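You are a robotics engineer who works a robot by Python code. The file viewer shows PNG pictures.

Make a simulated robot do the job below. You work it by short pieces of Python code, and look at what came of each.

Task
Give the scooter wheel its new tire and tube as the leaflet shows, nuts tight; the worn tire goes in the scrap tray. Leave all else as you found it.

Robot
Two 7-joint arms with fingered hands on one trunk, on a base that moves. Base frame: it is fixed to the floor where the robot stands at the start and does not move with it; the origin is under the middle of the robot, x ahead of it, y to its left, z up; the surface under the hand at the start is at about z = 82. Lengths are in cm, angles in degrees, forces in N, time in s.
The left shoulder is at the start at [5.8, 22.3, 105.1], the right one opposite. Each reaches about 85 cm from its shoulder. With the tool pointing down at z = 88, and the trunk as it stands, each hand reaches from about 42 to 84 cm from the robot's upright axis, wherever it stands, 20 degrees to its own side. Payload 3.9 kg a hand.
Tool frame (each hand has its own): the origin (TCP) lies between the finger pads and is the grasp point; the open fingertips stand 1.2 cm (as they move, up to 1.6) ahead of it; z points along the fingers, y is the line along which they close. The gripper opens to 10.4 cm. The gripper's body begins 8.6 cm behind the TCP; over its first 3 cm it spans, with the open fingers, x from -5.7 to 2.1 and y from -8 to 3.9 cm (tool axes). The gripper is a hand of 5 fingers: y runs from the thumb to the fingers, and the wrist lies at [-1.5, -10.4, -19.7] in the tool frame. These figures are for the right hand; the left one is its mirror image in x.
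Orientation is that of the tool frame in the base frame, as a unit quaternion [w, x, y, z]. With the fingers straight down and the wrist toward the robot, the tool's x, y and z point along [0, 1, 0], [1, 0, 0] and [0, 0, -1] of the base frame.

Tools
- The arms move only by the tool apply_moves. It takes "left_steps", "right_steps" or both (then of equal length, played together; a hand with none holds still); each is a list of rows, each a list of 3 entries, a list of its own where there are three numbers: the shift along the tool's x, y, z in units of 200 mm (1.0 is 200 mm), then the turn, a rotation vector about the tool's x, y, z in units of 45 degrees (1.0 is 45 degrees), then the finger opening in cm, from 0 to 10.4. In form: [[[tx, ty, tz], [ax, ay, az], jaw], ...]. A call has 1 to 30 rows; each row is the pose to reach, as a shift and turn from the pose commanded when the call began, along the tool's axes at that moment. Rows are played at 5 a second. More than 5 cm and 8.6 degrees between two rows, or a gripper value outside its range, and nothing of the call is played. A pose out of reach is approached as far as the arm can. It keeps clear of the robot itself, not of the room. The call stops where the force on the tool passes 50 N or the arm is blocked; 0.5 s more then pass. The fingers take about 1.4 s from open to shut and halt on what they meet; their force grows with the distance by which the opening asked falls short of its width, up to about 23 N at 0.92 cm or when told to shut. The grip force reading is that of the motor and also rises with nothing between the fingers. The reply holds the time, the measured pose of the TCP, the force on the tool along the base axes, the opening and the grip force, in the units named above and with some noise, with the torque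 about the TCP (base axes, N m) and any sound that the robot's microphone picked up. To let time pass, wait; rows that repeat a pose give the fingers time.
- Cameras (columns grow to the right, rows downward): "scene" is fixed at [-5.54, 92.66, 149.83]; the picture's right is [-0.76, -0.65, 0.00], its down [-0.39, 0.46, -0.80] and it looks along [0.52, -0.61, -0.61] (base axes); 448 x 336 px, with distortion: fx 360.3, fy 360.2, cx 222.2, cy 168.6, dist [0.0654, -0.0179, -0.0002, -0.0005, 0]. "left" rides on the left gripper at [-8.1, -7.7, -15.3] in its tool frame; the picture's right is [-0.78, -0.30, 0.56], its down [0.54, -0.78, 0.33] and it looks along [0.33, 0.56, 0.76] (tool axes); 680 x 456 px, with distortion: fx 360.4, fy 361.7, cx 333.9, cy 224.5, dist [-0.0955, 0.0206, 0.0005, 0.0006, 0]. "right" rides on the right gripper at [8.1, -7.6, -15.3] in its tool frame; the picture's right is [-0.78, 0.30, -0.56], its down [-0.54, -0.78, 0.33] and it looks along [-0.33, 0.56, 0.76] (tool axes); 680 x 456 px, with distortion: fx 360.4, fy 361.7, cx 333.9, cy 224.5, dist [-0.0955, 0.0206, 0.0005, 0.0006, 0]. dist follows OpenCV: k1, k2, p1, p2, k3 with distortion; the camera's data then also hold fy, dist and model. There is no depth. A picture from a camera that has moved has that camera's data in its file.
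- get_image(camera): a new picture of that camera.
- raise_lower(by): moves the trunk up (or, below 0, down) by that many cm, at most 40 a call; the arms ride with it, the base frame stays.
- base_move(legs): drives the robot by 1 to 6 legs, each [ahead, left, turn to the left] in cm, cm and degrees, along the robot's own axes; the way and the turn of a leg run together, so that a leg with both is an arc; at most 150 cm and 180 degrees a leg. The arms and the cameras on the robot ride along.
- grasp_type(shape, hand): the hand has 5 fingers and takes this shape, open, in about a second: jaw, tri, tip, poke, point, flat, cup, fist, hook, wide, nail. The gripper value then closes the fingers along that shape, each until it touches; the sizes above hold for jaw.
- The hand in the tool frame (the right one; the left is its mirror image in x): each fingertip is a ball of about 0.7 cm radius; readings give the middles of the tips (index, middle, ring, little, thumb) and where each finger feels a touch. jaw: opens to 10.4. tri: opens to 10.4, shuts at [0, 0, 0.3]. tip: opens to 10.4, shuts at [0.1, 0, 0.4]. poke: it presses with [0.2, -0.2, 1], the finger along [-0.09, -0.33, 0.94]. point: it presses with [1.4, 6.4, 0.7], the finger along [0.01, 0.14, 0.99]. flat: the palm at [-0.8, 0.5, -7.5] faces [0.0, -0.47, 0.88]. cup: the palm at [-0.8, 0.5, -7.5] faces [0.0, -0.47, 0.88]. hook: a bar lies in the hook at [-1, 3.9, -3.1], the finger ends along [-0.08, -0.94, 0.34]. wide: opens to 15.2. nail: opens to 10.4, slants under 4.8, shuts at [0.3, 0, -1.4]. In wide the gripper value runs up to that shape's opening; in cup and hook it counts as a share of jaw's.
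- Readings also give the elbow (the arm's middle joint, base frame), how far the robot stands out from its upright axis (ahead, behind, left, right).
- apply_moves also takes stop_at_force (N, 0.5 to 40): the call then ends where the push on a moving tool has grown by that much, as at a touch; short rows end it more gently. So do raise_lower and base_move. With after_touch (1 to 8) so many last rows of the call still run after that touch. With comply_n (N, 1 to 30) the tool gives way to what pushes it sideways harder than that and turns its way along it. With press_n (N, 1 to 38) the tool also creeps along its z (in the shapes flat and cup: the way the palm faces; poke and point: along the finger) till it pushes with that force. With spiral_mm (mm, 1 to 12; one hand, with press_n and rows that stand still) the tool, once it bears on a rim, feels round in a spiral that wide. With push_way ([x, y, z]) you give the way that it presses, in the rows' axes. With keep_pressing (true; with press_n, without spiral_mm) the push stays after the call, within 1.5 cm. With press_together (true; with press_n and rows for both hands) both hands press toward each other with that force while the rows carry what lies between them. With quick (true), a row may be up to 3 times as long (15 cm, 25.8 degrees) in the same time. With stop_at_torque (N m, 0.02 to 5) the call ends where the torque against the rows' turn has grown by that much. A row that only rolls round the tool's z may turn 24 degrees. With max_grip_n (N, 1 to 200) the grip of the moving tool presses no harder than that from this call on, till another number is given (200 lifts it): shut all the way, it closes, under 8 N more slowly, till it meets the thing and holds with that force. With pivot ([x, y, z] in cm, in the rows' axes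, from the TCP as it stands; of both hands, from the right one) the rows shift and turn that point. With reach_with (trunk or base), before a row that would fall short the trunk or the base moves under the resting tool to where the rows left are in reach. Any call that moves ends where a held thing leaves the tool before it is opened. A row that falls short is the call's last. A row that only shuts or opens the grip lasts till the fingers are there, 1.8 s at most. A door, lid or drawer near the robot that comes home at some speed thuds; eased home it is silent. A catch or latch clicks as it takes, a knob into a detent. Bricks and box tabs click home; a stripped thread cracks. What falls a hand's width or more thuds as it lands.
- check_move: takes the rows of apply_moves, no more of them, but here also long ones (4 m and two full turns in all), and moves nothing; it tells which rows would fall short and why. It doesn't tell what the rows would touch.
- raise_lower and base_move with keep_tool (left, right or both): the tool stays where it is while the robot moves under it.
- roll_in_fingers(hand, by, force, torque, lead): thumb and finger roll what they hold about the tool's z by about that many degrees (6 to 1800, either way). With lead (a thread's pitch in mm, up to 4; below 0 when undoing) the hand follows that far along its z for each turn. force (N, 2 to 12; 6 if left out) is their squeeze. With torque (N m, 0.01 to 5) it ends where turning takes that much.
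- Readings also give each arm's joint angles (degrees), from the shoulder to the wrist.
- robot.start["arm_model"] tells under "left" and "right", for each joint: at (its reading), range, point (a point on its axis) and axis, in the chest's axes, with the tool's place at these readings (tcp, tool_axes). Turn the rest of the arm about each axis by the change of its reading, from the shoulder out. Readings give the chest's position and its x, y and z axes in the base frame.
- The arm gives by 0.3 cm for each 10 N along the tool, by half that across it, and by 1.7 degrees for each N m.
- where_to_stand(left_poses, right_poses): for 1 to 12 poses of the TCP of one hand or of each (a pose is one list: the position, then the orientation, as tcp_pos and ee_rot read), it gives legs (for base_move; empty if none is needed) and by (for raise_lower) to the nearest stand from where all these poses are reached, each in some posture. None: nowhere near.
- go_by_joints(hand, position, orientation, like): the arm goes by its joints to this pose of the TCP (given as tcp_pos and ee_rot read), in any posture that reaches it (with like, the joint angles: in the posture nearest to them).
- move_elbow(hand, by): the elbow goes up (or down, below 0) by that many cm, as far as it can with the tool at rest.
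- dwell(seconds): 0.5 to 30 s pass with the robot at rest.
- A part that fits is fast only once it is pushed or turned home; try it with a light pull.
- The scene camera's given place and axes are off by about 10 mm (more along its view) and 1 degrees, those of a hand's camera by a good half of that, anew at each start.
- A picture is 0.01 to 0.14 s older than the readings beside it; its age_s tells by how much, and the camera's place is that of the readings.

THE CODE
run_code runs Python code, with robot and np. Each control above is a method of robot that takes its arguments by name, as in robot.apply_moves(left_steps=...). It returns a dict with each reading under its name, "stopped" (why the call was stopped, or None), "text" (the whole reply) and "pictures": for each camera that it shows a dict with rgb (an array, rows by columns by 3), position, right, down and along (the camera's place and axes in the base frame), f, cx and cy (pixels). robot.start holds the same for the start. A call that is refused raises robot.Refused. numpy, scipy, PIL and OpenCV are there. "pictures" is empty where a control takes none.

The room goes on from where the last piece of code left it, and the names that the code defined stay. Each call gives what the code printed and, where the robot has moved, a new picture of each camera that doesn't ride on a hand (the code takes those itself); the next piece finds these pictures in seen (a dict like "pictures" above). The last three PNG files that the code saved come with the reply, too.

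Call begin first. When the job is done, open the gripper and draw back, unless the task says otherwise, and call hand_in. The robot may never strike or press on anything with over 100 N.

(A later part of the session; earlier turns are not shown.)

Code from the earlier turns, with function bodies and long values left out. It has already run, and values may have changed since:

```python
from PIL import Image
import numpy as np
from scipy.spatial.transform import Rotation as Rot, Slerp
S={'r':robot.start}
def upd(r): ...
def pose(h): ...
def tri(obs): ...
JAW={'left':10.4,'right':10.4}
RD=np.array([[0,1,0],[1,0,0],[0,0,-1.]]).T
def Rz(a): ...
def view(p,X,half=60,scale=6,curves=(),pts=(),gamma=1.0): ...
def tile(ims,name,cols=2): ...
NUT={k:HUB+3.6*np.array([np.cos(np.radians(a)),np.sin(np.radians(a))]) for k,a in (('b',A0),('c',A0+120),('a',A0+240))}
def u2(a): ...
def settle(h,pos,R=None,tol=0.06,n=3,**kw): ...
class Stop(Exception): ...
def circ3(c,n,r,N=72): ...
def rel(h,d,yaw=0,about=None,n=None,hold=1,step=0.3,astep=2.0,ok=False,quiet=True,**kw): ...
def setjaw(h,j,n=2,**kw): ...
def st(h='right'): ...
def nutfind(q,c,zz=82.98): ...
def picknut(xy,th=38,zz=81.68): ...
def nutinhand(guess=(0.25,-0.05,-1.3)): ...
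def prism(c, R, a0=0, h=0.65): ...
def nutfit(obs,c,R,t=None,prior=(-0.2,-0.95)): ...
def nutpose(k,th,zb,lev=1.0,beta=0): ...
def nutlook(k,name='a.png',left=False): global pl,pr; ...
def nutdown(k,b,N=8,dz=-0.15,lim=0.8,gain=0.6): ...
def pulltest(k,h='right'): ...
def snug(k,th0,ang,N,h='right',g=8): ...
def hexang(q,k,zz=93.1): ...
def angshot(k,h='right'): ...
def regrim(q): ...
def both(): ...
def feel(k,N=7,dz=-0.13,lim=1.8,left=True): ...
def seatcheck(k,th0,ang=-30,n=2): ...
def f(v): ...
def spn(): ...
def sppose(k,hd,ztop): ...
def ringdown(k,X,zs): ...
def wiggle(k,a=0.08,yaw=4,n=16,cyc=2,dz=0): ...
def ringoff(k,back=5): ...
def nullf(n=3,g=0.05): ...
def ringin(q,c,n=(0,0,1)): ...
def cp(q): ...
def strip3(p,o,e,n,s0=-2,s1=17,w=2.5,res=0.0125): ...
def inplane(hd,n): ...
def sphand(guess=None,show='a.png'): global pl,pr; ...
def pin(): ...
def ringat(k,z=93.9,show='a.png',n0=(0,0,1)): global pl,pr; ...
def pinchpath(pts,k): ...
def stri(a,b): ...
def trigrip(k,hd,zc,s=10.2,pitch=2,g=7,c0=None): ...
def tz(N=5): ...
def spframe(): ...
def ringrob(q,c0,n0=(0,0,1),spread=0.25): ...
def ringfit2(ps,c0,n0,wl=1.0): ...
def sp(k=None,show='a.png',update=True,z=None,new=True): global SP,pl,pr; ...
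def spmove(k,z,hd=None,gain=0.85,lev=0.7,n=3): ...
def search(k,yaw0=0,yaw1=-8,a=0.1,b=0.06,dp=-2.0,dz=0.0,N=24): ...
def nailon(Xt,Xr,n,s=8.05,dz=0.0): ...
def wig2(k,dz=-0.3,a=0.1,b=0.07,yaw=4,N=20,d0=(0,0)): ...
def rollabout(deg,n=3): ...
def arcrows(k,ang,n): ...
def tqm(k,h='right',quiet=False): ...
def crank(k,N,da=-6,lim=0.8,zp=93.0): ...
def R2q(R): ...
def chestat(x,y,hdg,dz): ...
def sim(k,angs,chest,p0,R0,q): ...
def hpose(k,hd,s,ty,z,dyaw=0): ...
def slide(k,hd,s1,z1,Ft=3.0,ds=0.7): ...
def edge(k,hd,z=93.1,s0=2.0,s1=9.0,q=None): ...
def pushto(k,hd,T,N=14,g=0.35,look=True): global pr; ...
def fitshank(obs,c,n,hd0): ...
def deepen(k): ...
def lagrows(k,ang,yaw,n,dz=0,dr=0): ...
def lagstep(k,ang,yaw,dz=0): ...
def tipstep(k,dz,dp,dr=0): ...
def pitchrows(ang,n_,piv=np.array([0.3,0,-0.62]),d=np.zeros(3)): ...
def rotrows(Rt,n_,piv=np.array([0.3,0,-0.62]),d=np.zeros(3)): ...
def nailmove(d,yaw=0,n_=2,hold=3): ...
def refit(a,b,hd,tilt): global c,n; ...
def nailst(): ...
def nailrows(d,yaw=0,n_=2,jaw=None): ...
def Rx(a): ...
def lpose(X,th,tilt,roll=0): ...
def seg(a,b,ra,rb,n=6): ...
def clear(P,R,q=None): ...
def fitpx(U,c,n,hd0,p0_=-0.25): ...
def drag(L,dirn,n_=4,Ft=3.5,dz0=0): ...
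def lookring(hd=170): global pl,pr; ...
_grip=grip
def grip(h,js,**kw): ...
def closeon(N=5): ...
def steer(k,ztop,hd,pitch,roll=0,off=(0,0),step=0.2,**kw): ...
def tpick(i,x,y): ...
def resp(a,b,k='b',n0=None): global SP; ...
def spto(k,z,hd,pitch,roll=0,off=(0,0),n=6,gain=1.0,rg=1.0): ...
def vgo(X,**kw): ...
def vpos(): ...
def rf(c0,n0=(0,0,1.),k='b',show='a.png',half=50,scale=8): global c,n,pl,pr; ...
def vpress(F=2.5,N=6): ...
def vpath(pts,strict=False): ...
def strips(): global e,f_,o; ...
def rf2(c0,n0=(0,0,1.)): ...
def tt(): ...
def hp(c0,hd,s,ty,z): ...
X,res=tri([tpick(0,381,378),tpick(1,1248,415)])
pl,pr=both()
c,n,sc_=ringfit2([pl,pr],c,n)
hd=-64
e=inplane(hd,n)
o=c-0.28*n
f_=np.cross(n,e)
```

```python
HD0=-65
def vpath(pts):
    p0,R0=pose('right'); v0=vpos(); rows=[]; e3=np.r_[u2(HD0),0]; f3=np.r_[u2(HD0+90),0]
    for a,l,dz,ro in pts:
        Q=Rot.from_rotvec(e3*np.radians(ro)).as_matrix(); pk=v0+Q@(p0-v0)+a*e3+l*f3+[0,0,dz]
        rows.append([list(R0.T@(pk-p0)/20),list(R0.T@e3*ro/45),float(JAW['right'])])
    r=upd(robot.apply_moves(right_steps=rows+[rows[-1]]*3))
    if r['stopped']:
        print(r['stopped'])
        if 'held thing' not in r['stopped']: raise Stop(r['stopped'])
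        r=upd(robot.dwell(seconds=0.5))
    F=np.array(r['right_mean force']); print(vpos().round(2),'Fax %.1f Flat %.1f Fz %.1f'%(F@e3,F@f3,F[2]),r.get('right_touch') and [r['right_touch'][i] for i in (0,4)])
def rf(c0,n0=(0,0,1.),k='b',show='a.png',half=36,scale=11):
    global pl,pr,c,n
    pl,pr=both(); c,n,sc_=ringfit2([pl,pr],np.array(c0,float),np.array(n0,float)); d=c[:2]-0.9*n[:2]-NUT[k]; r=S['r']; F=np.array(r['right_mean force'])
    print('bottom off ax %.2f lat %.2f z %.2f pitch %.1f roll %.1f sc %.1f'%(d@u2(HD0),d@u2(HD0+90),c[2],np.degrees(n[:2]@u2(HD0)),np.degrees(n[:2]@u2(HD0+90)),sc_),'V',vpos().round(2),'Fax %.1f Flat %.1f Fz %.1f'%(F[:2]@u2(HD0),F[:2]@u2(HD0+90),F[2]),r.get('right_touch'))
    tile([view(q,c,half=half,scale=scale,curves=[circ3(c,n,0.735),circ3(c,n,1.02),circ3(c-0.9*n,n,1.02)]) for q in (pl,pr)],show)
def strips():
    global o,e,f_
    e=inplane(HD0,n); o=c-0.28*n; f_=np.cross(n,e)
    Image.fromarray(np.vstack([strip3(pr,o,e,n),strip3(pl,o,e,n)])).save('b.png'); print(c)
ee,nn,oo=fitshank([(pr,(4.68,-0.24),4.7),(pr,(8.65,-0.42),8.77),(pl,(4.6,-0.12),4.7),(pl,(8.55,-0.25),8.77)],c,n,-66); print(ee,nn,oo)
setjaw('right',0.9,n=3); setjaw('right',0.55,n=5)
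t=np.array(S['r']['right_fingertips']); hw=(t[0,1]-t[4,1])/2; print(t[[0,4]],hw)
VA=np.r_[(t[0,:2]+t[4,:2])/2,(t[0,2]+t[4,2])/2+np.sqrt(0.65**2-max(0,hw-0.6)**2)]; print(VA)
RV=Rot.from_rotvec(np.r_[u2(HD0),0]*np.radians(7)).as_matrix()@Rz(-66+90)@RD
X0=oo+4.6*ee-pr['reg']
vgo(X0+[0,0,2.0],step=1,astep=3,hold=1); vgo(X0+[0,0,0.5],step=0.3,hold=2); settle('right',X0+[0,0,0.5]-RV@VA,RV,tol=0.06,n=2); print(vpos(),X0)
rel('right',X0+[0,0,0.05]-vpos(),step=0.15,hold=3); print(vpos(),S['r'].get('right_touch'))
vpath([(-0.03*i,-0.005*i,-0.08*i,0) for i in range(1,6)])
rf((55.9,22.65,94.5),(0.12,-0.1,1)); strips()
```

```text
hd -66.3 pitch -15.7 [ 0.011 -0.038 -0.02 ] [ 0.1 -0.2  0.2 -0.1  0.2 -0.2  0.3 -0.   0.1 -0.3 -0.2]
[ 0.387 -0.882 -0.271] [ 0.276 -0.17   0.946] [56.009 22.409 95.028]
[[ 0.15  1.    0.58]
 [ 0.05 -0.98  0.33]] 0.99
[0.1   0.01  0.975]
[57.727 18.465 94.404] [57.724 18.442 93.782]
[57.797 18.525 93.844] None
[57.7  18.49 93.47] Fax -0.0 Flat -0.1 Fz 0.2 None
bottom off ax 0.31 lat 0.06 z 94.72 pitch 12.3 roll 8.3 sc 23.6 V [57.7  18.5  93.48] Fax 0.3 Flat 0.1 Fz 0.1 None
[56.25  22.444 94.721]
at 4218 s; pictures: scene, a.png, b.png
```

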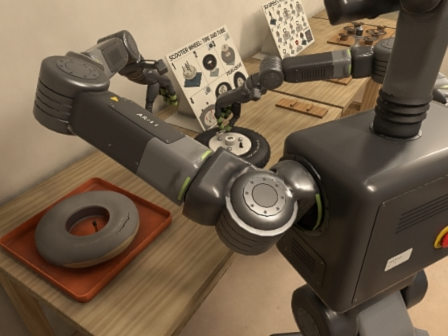

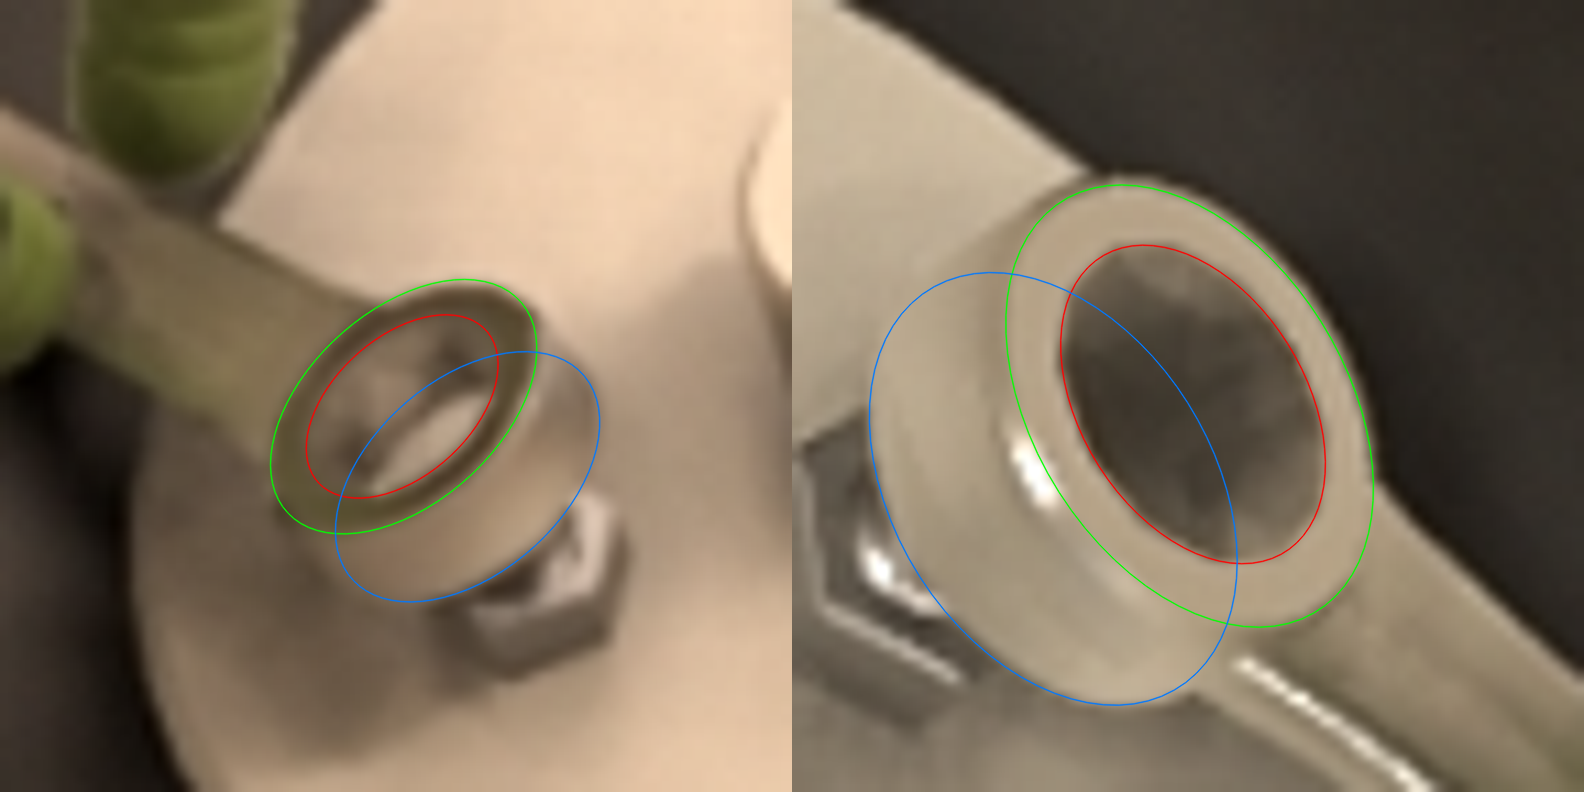

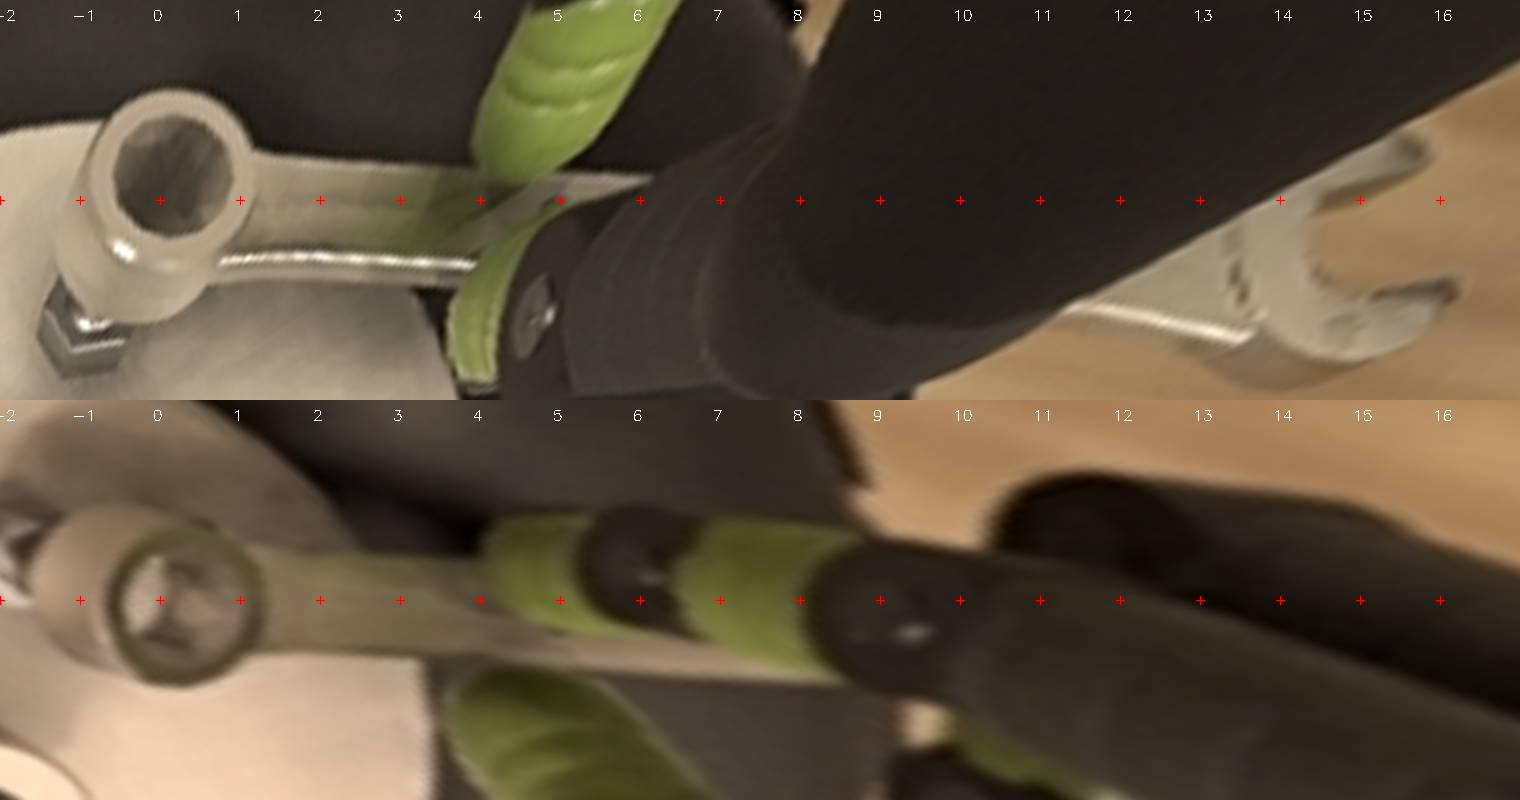

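```python
vpath([(-0.02*i,-0.005*i,-0.07*i,0) for i in range(1,6)])
vpress(2.2)
rf((55.95,22.6,94.0),(0.1,-0.05,1)); strips()
```

```text
[57.62 18.68 93.25] Fax -0.1 Flat 0.1 Fz -0.1 None
press [57.58 18.68 93.01] [0.48, -0.3, 2.32] [[0.1, 0.74, 1.01], None, None, None, [0.07, -0.56, 0.87]]
bottom off ax 0.35 lat -0.03 z 94.08 pitch 6.0 roll 5.7 sc 23.1 V [57.61 18.7  93.02] Fax 0.5 Flat 0.8 Fz 2.8 [[0.11, 0.58, 0.95], None, None, None, [-0.01, -0.37, 0.73]]
[56.11  22.441 94.075]
at 4229 s; pictures: scene, a.png, b.png
```

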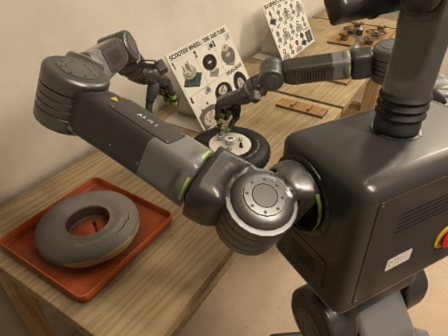

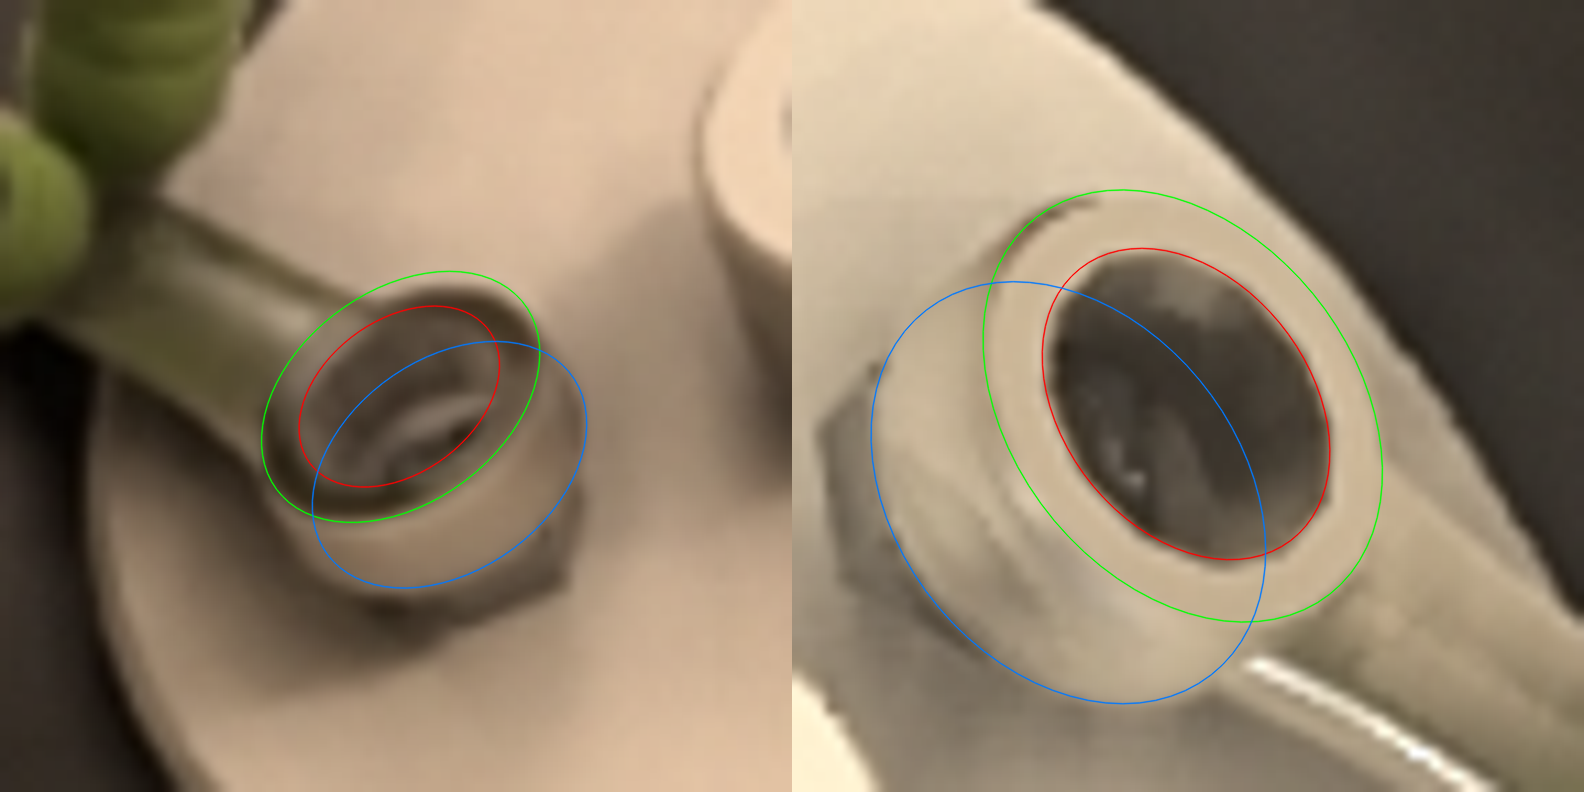

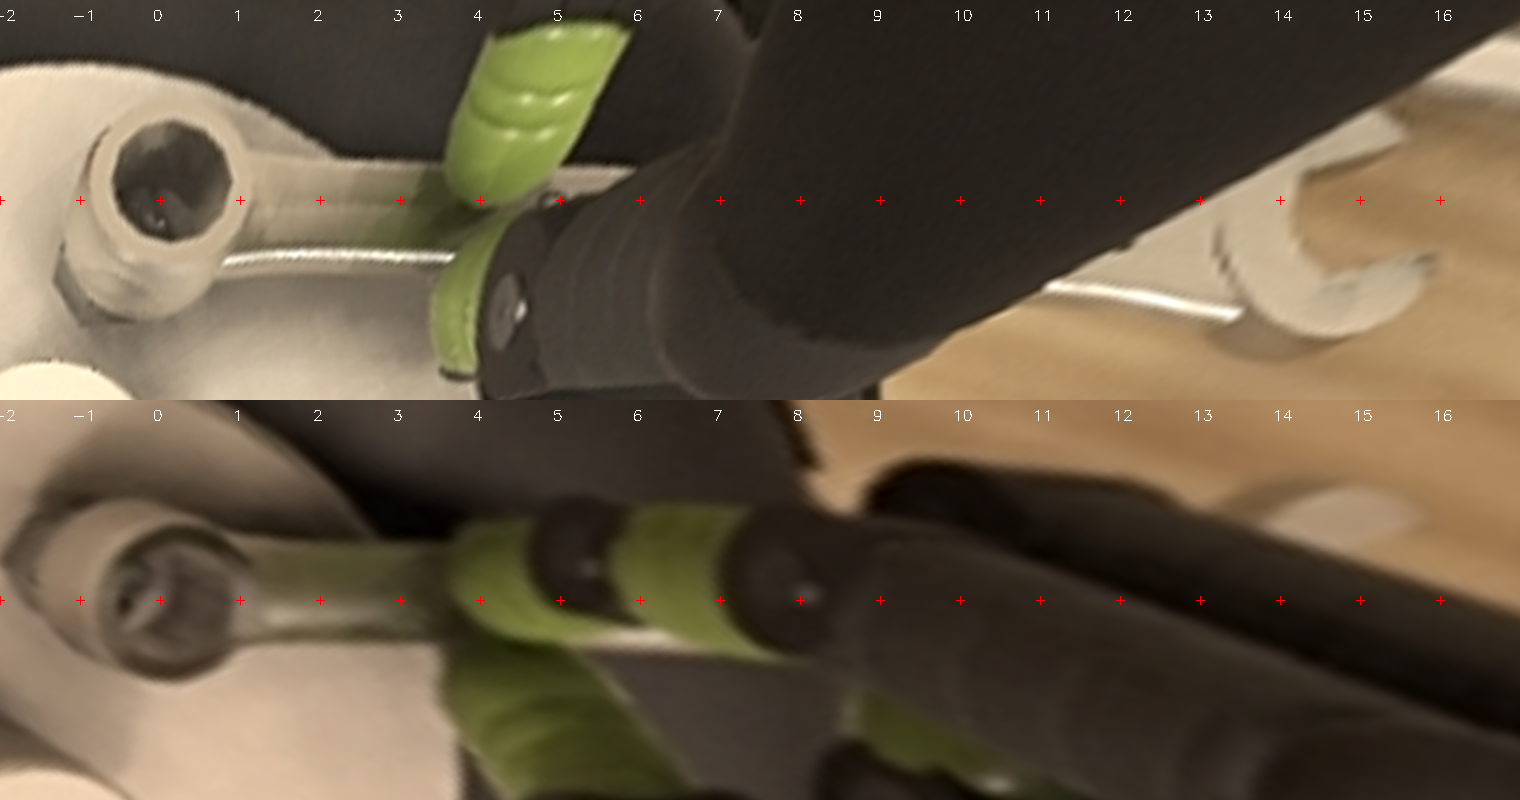

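```python
vpath([(-0.045*j,0.02*j,-0.004*j,0) for j in range(1,10)])
rf((55.95,22.7,93.9),(0.1,-0.05,1)); strips()
```

```text
[57.53 18.97 93.  ] Fax 1.4 Flat -0.7 Fz 3.1 [[0.18, 0.72, 0.89], [0.04, -0.5, 0.78]]
bottom off ax 0.30 lat 0.24 z 93.95 pitch 6.4 roll 3.9 sc 22.9 V [57.53 18.98 93.  ] Fax 1.8 Flat -0.5 Fz 2.6 [[0.17, 0.7, 0.91], None, None, None, [-0.01, -0.34, 0.83]]
[56.306 22.58  93.951]
at 4235 s; pictures: scene, a.png, b.png
```

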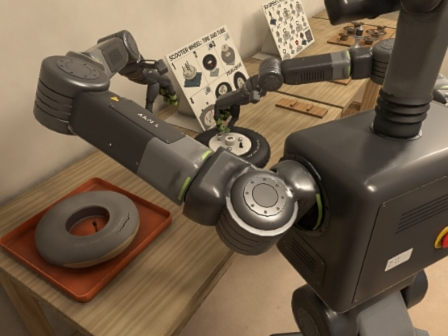

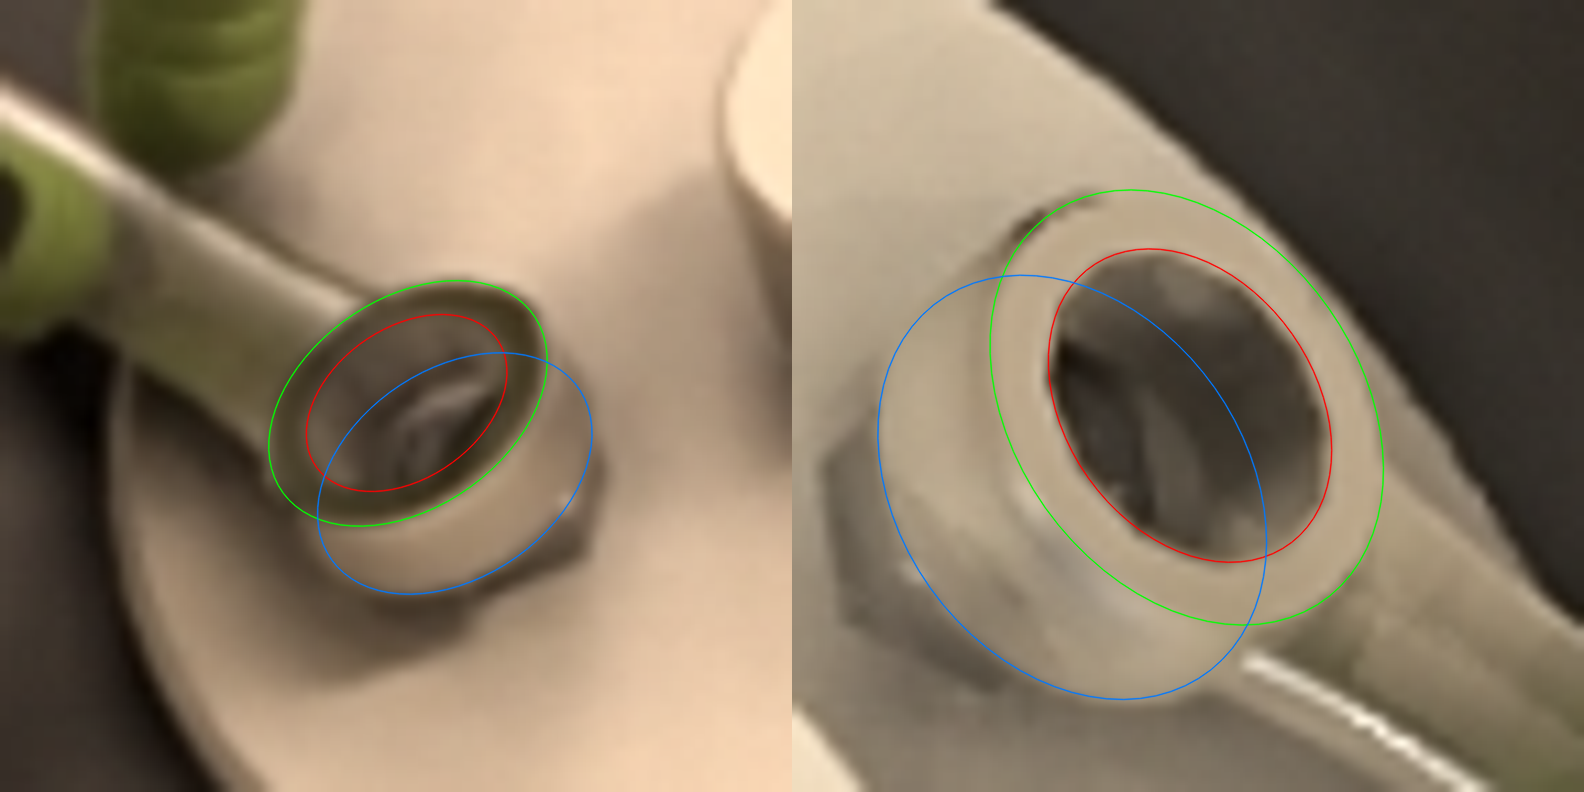

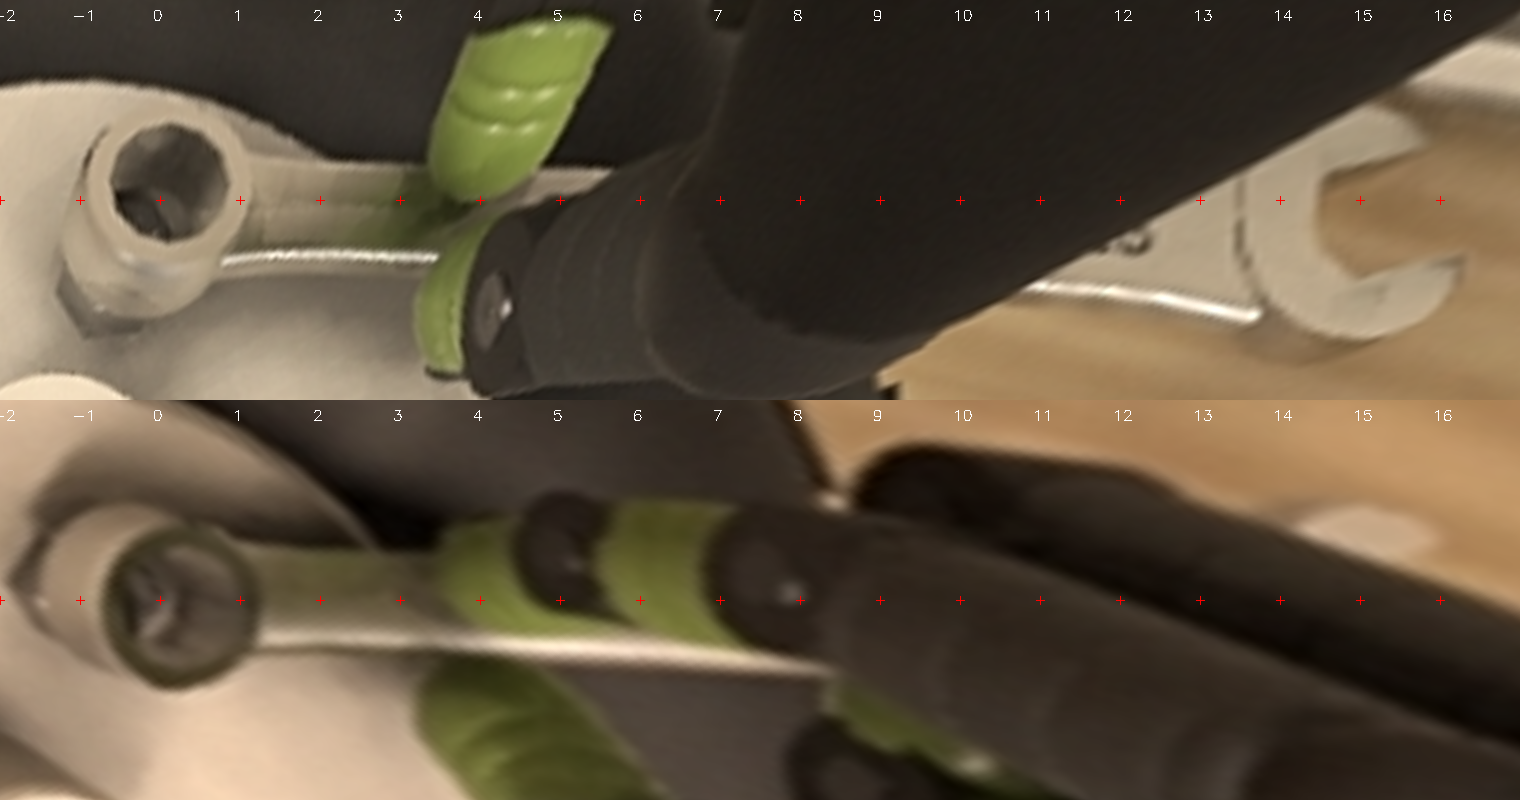

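```python
vpath([(-0.032*j,-0.01*j+0.05*np.sin(2*np.pi*j/6),-0.004*j,0) for j in range(1,13)])
rf((56.0,22.75,93.9),(0.1,-0.05,1)); strips()
```

```text
[57.38 19.36 92.97] Fax 1.8 Flat -0.2 Fz 2.5 [[0.27, 0.84, 0.91], [0.03, -0.25, 0.78]]
bottom off ax 0.29 lat 0.26 z 93.92 pitch 6.0 roll 4.9 sc 22.5 V [57.38 19.36 92.97] Fax 1.6 Flat 0.3 Fz 2.7 [[0.22, 0.85, 0.92], None, None, None, [0.02, -0.32, 0.76]]
[56.331 22.614 93.92 ]
at 4242 s; pictures: scene, a.png, b.png
```

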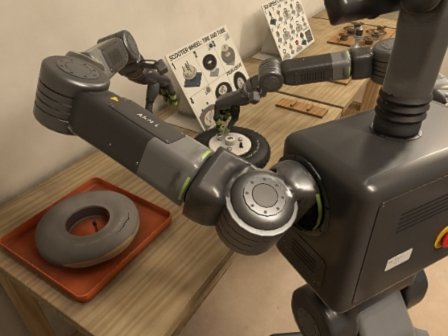

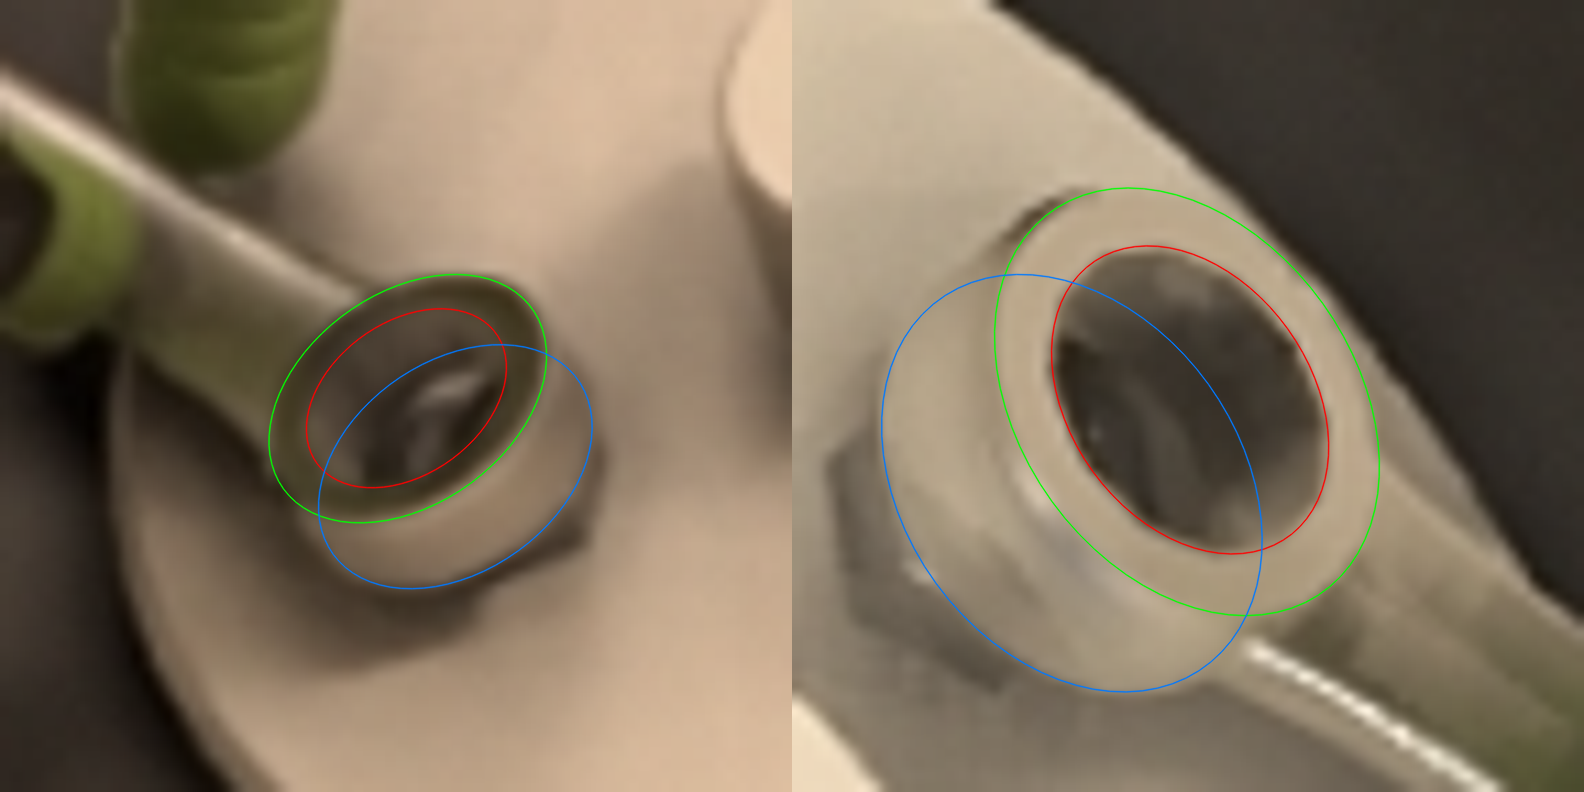

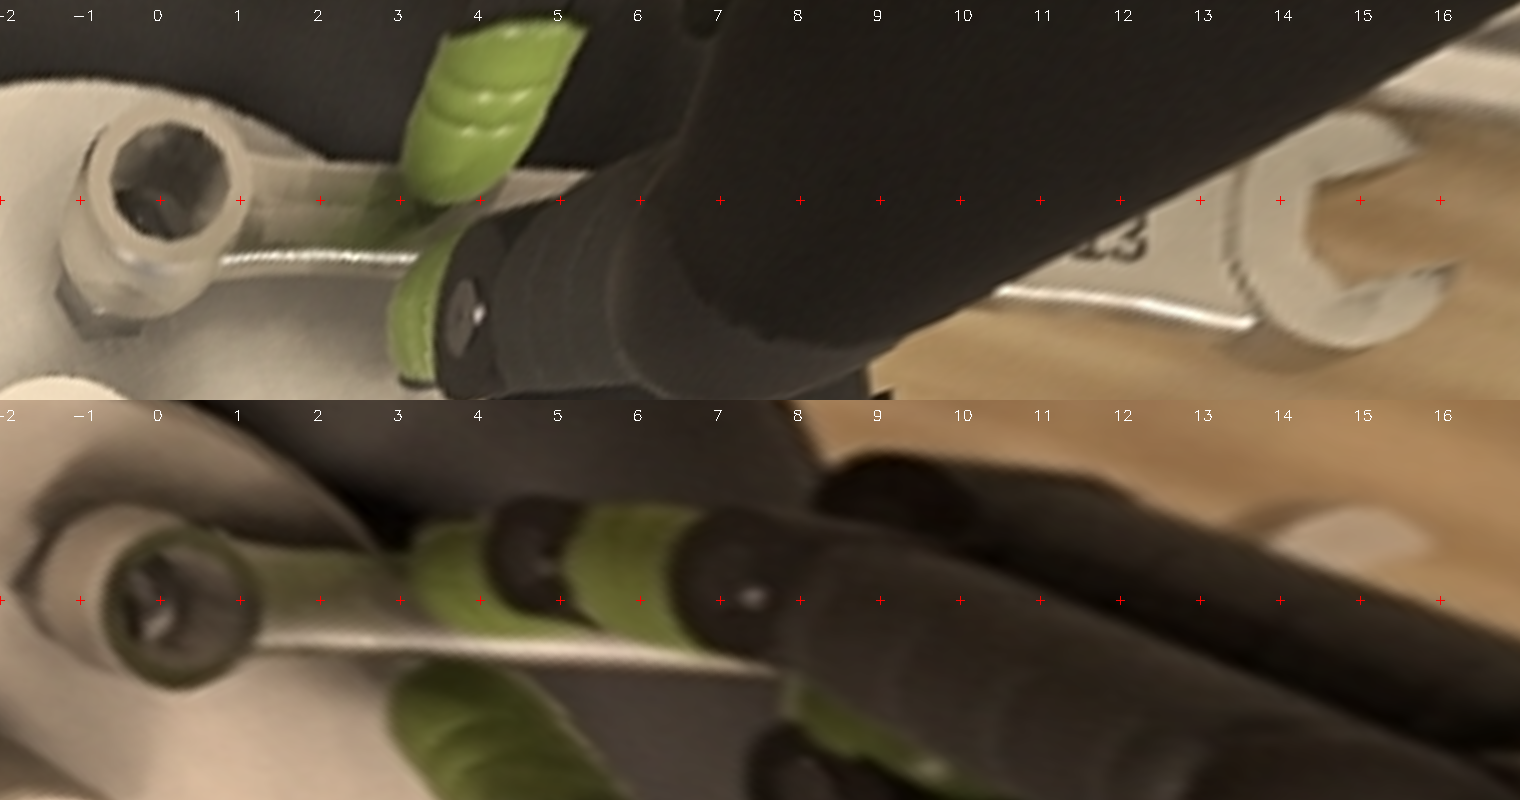

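```python
vpress(4.5)
vpath([(-0.05*j,-0.015*j,0.002*j,0) for j in range(1,11)])
rf((56.1,22.7,93.9),(0.1,-0.05,1)); strips()
```

```text
press [57.36 19.38 92.96] [0.96, -1.88, 3.99] [[0.2, 0.75, 0.95], None, None, None, [0.02, -0.3, 0.78]]
[57.03 19.74 92.89] Fax 1.5 Flat 0.8 Fz 2.9 [[0.05, 0.83, 0.88], None]
bottom off ax 0.05 lat 0.09 z 93.88 pitch 2.5 roll 14.9 sc 19.9 V [57.08 19.72 92.89] Fax 1.5 Flat 1.1 Fz 3.2 [[0.2, 0.59, 0.78], None, None, None, None]
[56.198 22.869 93.882]
at 4252 s; pictures: scene, a.png, b.png
```

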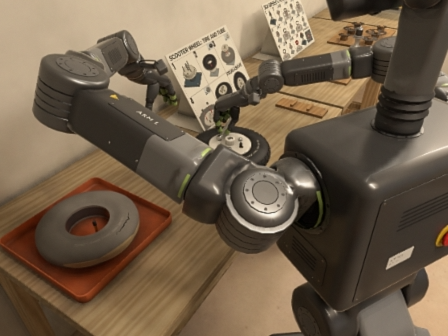

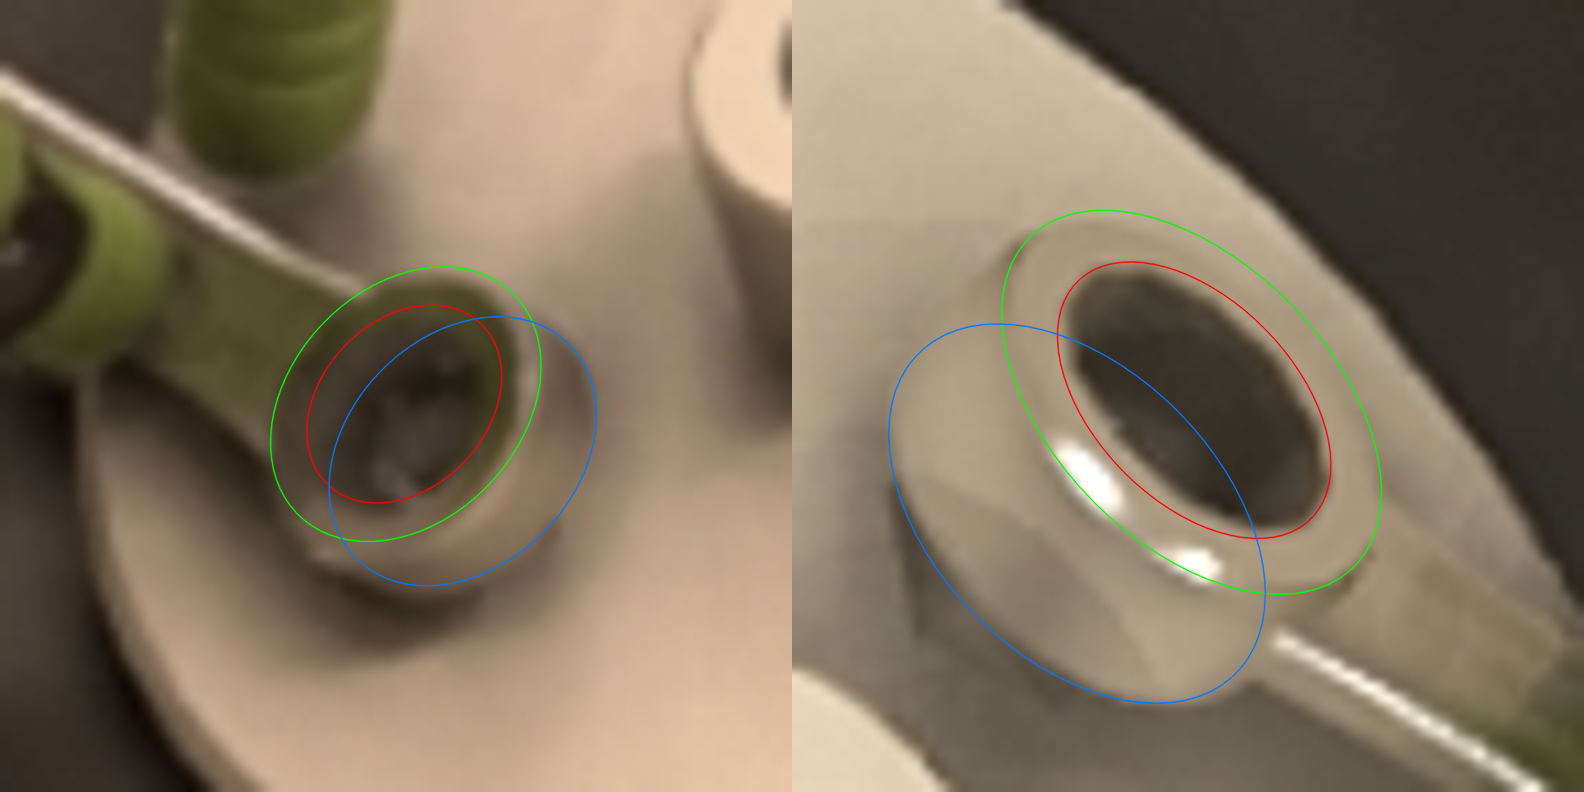

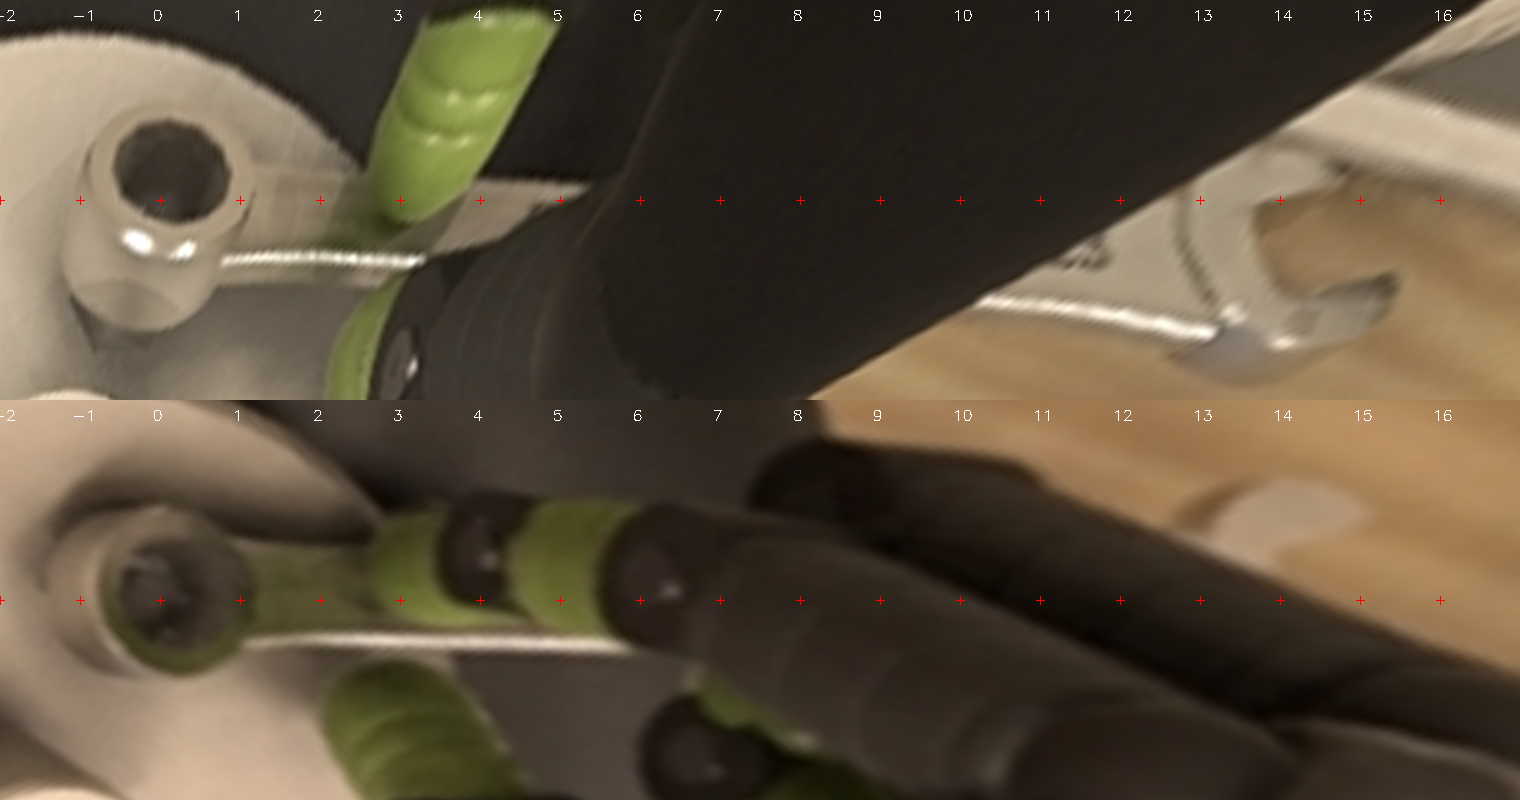

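```python
vpath([(0.08*np.sin(2*np.pi*j/6)+0.002*j,-0.02*j,-0.009*j,0.35*j) for j in range(1,13)])
rf((55.95,22.8,93.7),(0.1,-0.05,1)); strips()
```

```text
[56.9  19.62 92.95] Fax 1.6 Flat -0.8 Fz 5.7 None
bottom off ax 0.01 lat 0.02 z 93.52 pitch 5.4 roll 3.5 sc 21.0 V [56.89 19.63 92.94] Fax 1.6 Flat -0.8 Fz 5.9 None
[55.969 22.76  93.523]
at 4259 s; pictures: scene, a.png, b.png
```

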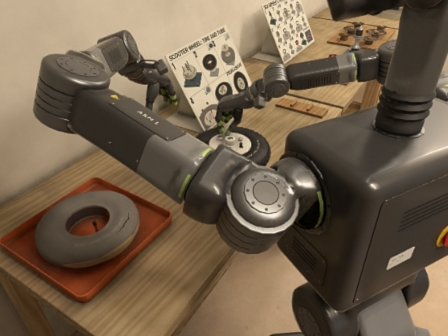

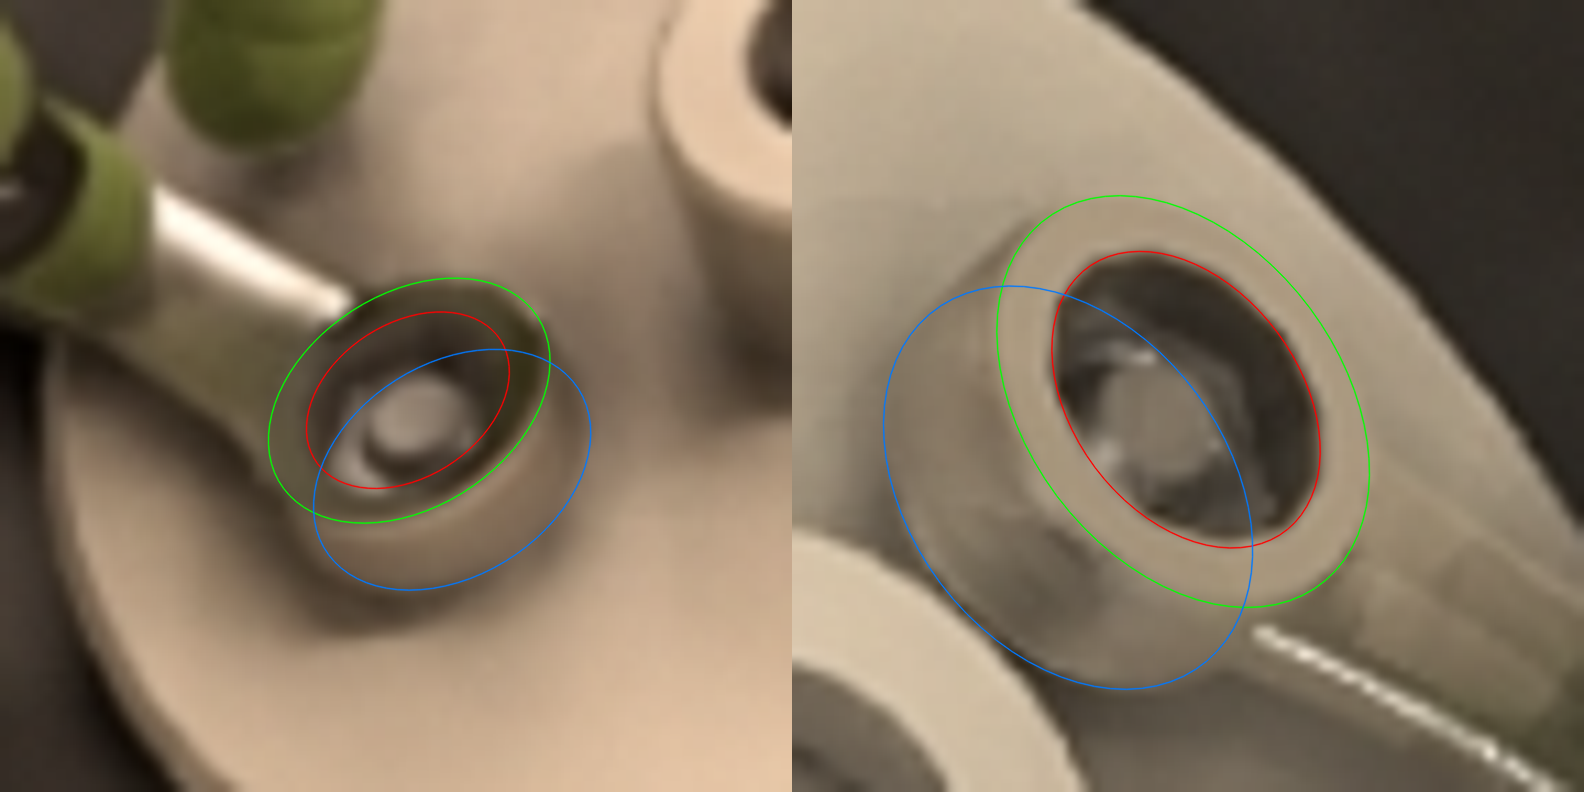

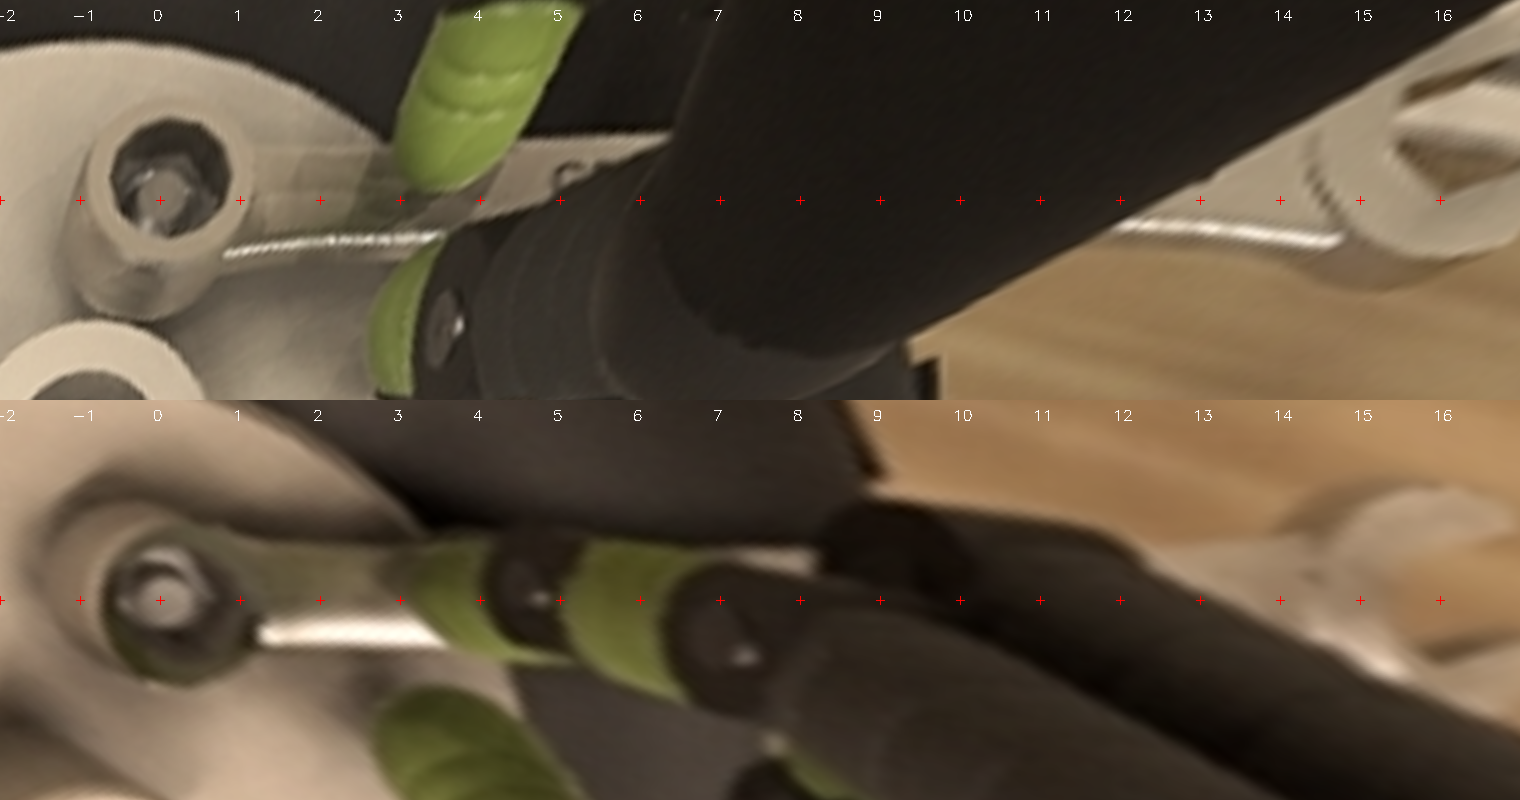

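```python
for i in range(6):
    vpath([(-0.005*j,-0.06*j,0.003*j,0) for j in (1,2,3)])
    if np.array(S['r']['right_mean force'][:2])@u2(HD0+90)>3.6: break
rf(c,n); strips()
vpath([(0,0.03*j,0.06*j,0) for j in range(1,7)])
rf(c,n,show='c.png')
```

```text
[56.51 19.69 92.92] Fax 0.9 Flat -0.3 Fz 6.1 None
[56.55 19.57 92.87] Fax 0.9 Flat 0.7 Fz 5.9 [[0.35, 1.36, 1.21], None]
[56.27 19.39 93.04] Fax 1.3 Flat 0.0 Fz 5.4 None
[56.09 19.37 92.99] Fax 1.7 Flat -0.3 Fz 6.3 None
[55.92 19.3  93.03] Fax 1.6 Flat -0.6 Fz 5.9 None
[55.83 19.25 92.97] Fax 1.2 Flat -0.2 Fz 5.8 None
bottom off ax 0.00 lat 0.01 z 93.45 pitch 2.3 roll 0.3 sc 22.9 V [55.83 19.24 92.97] Fax 1.9 Flat 0.1 Fz 6.4 None
[55.889 22.788 93.451]
[55.95 19.36 93.19] Fax 0.2 Flat -0.0 Fz 0.6 None
bottom off ax 0.02 lat 0.07 z 93.47 pitch 4.4 roll 1.1 sc 21.8 V [55.96 19.36 93.19] Fax 0.4 Flat 0.2 Fz 0.2 None
at 4280 s; pictures: scene, a.png, b.png, c.png
```

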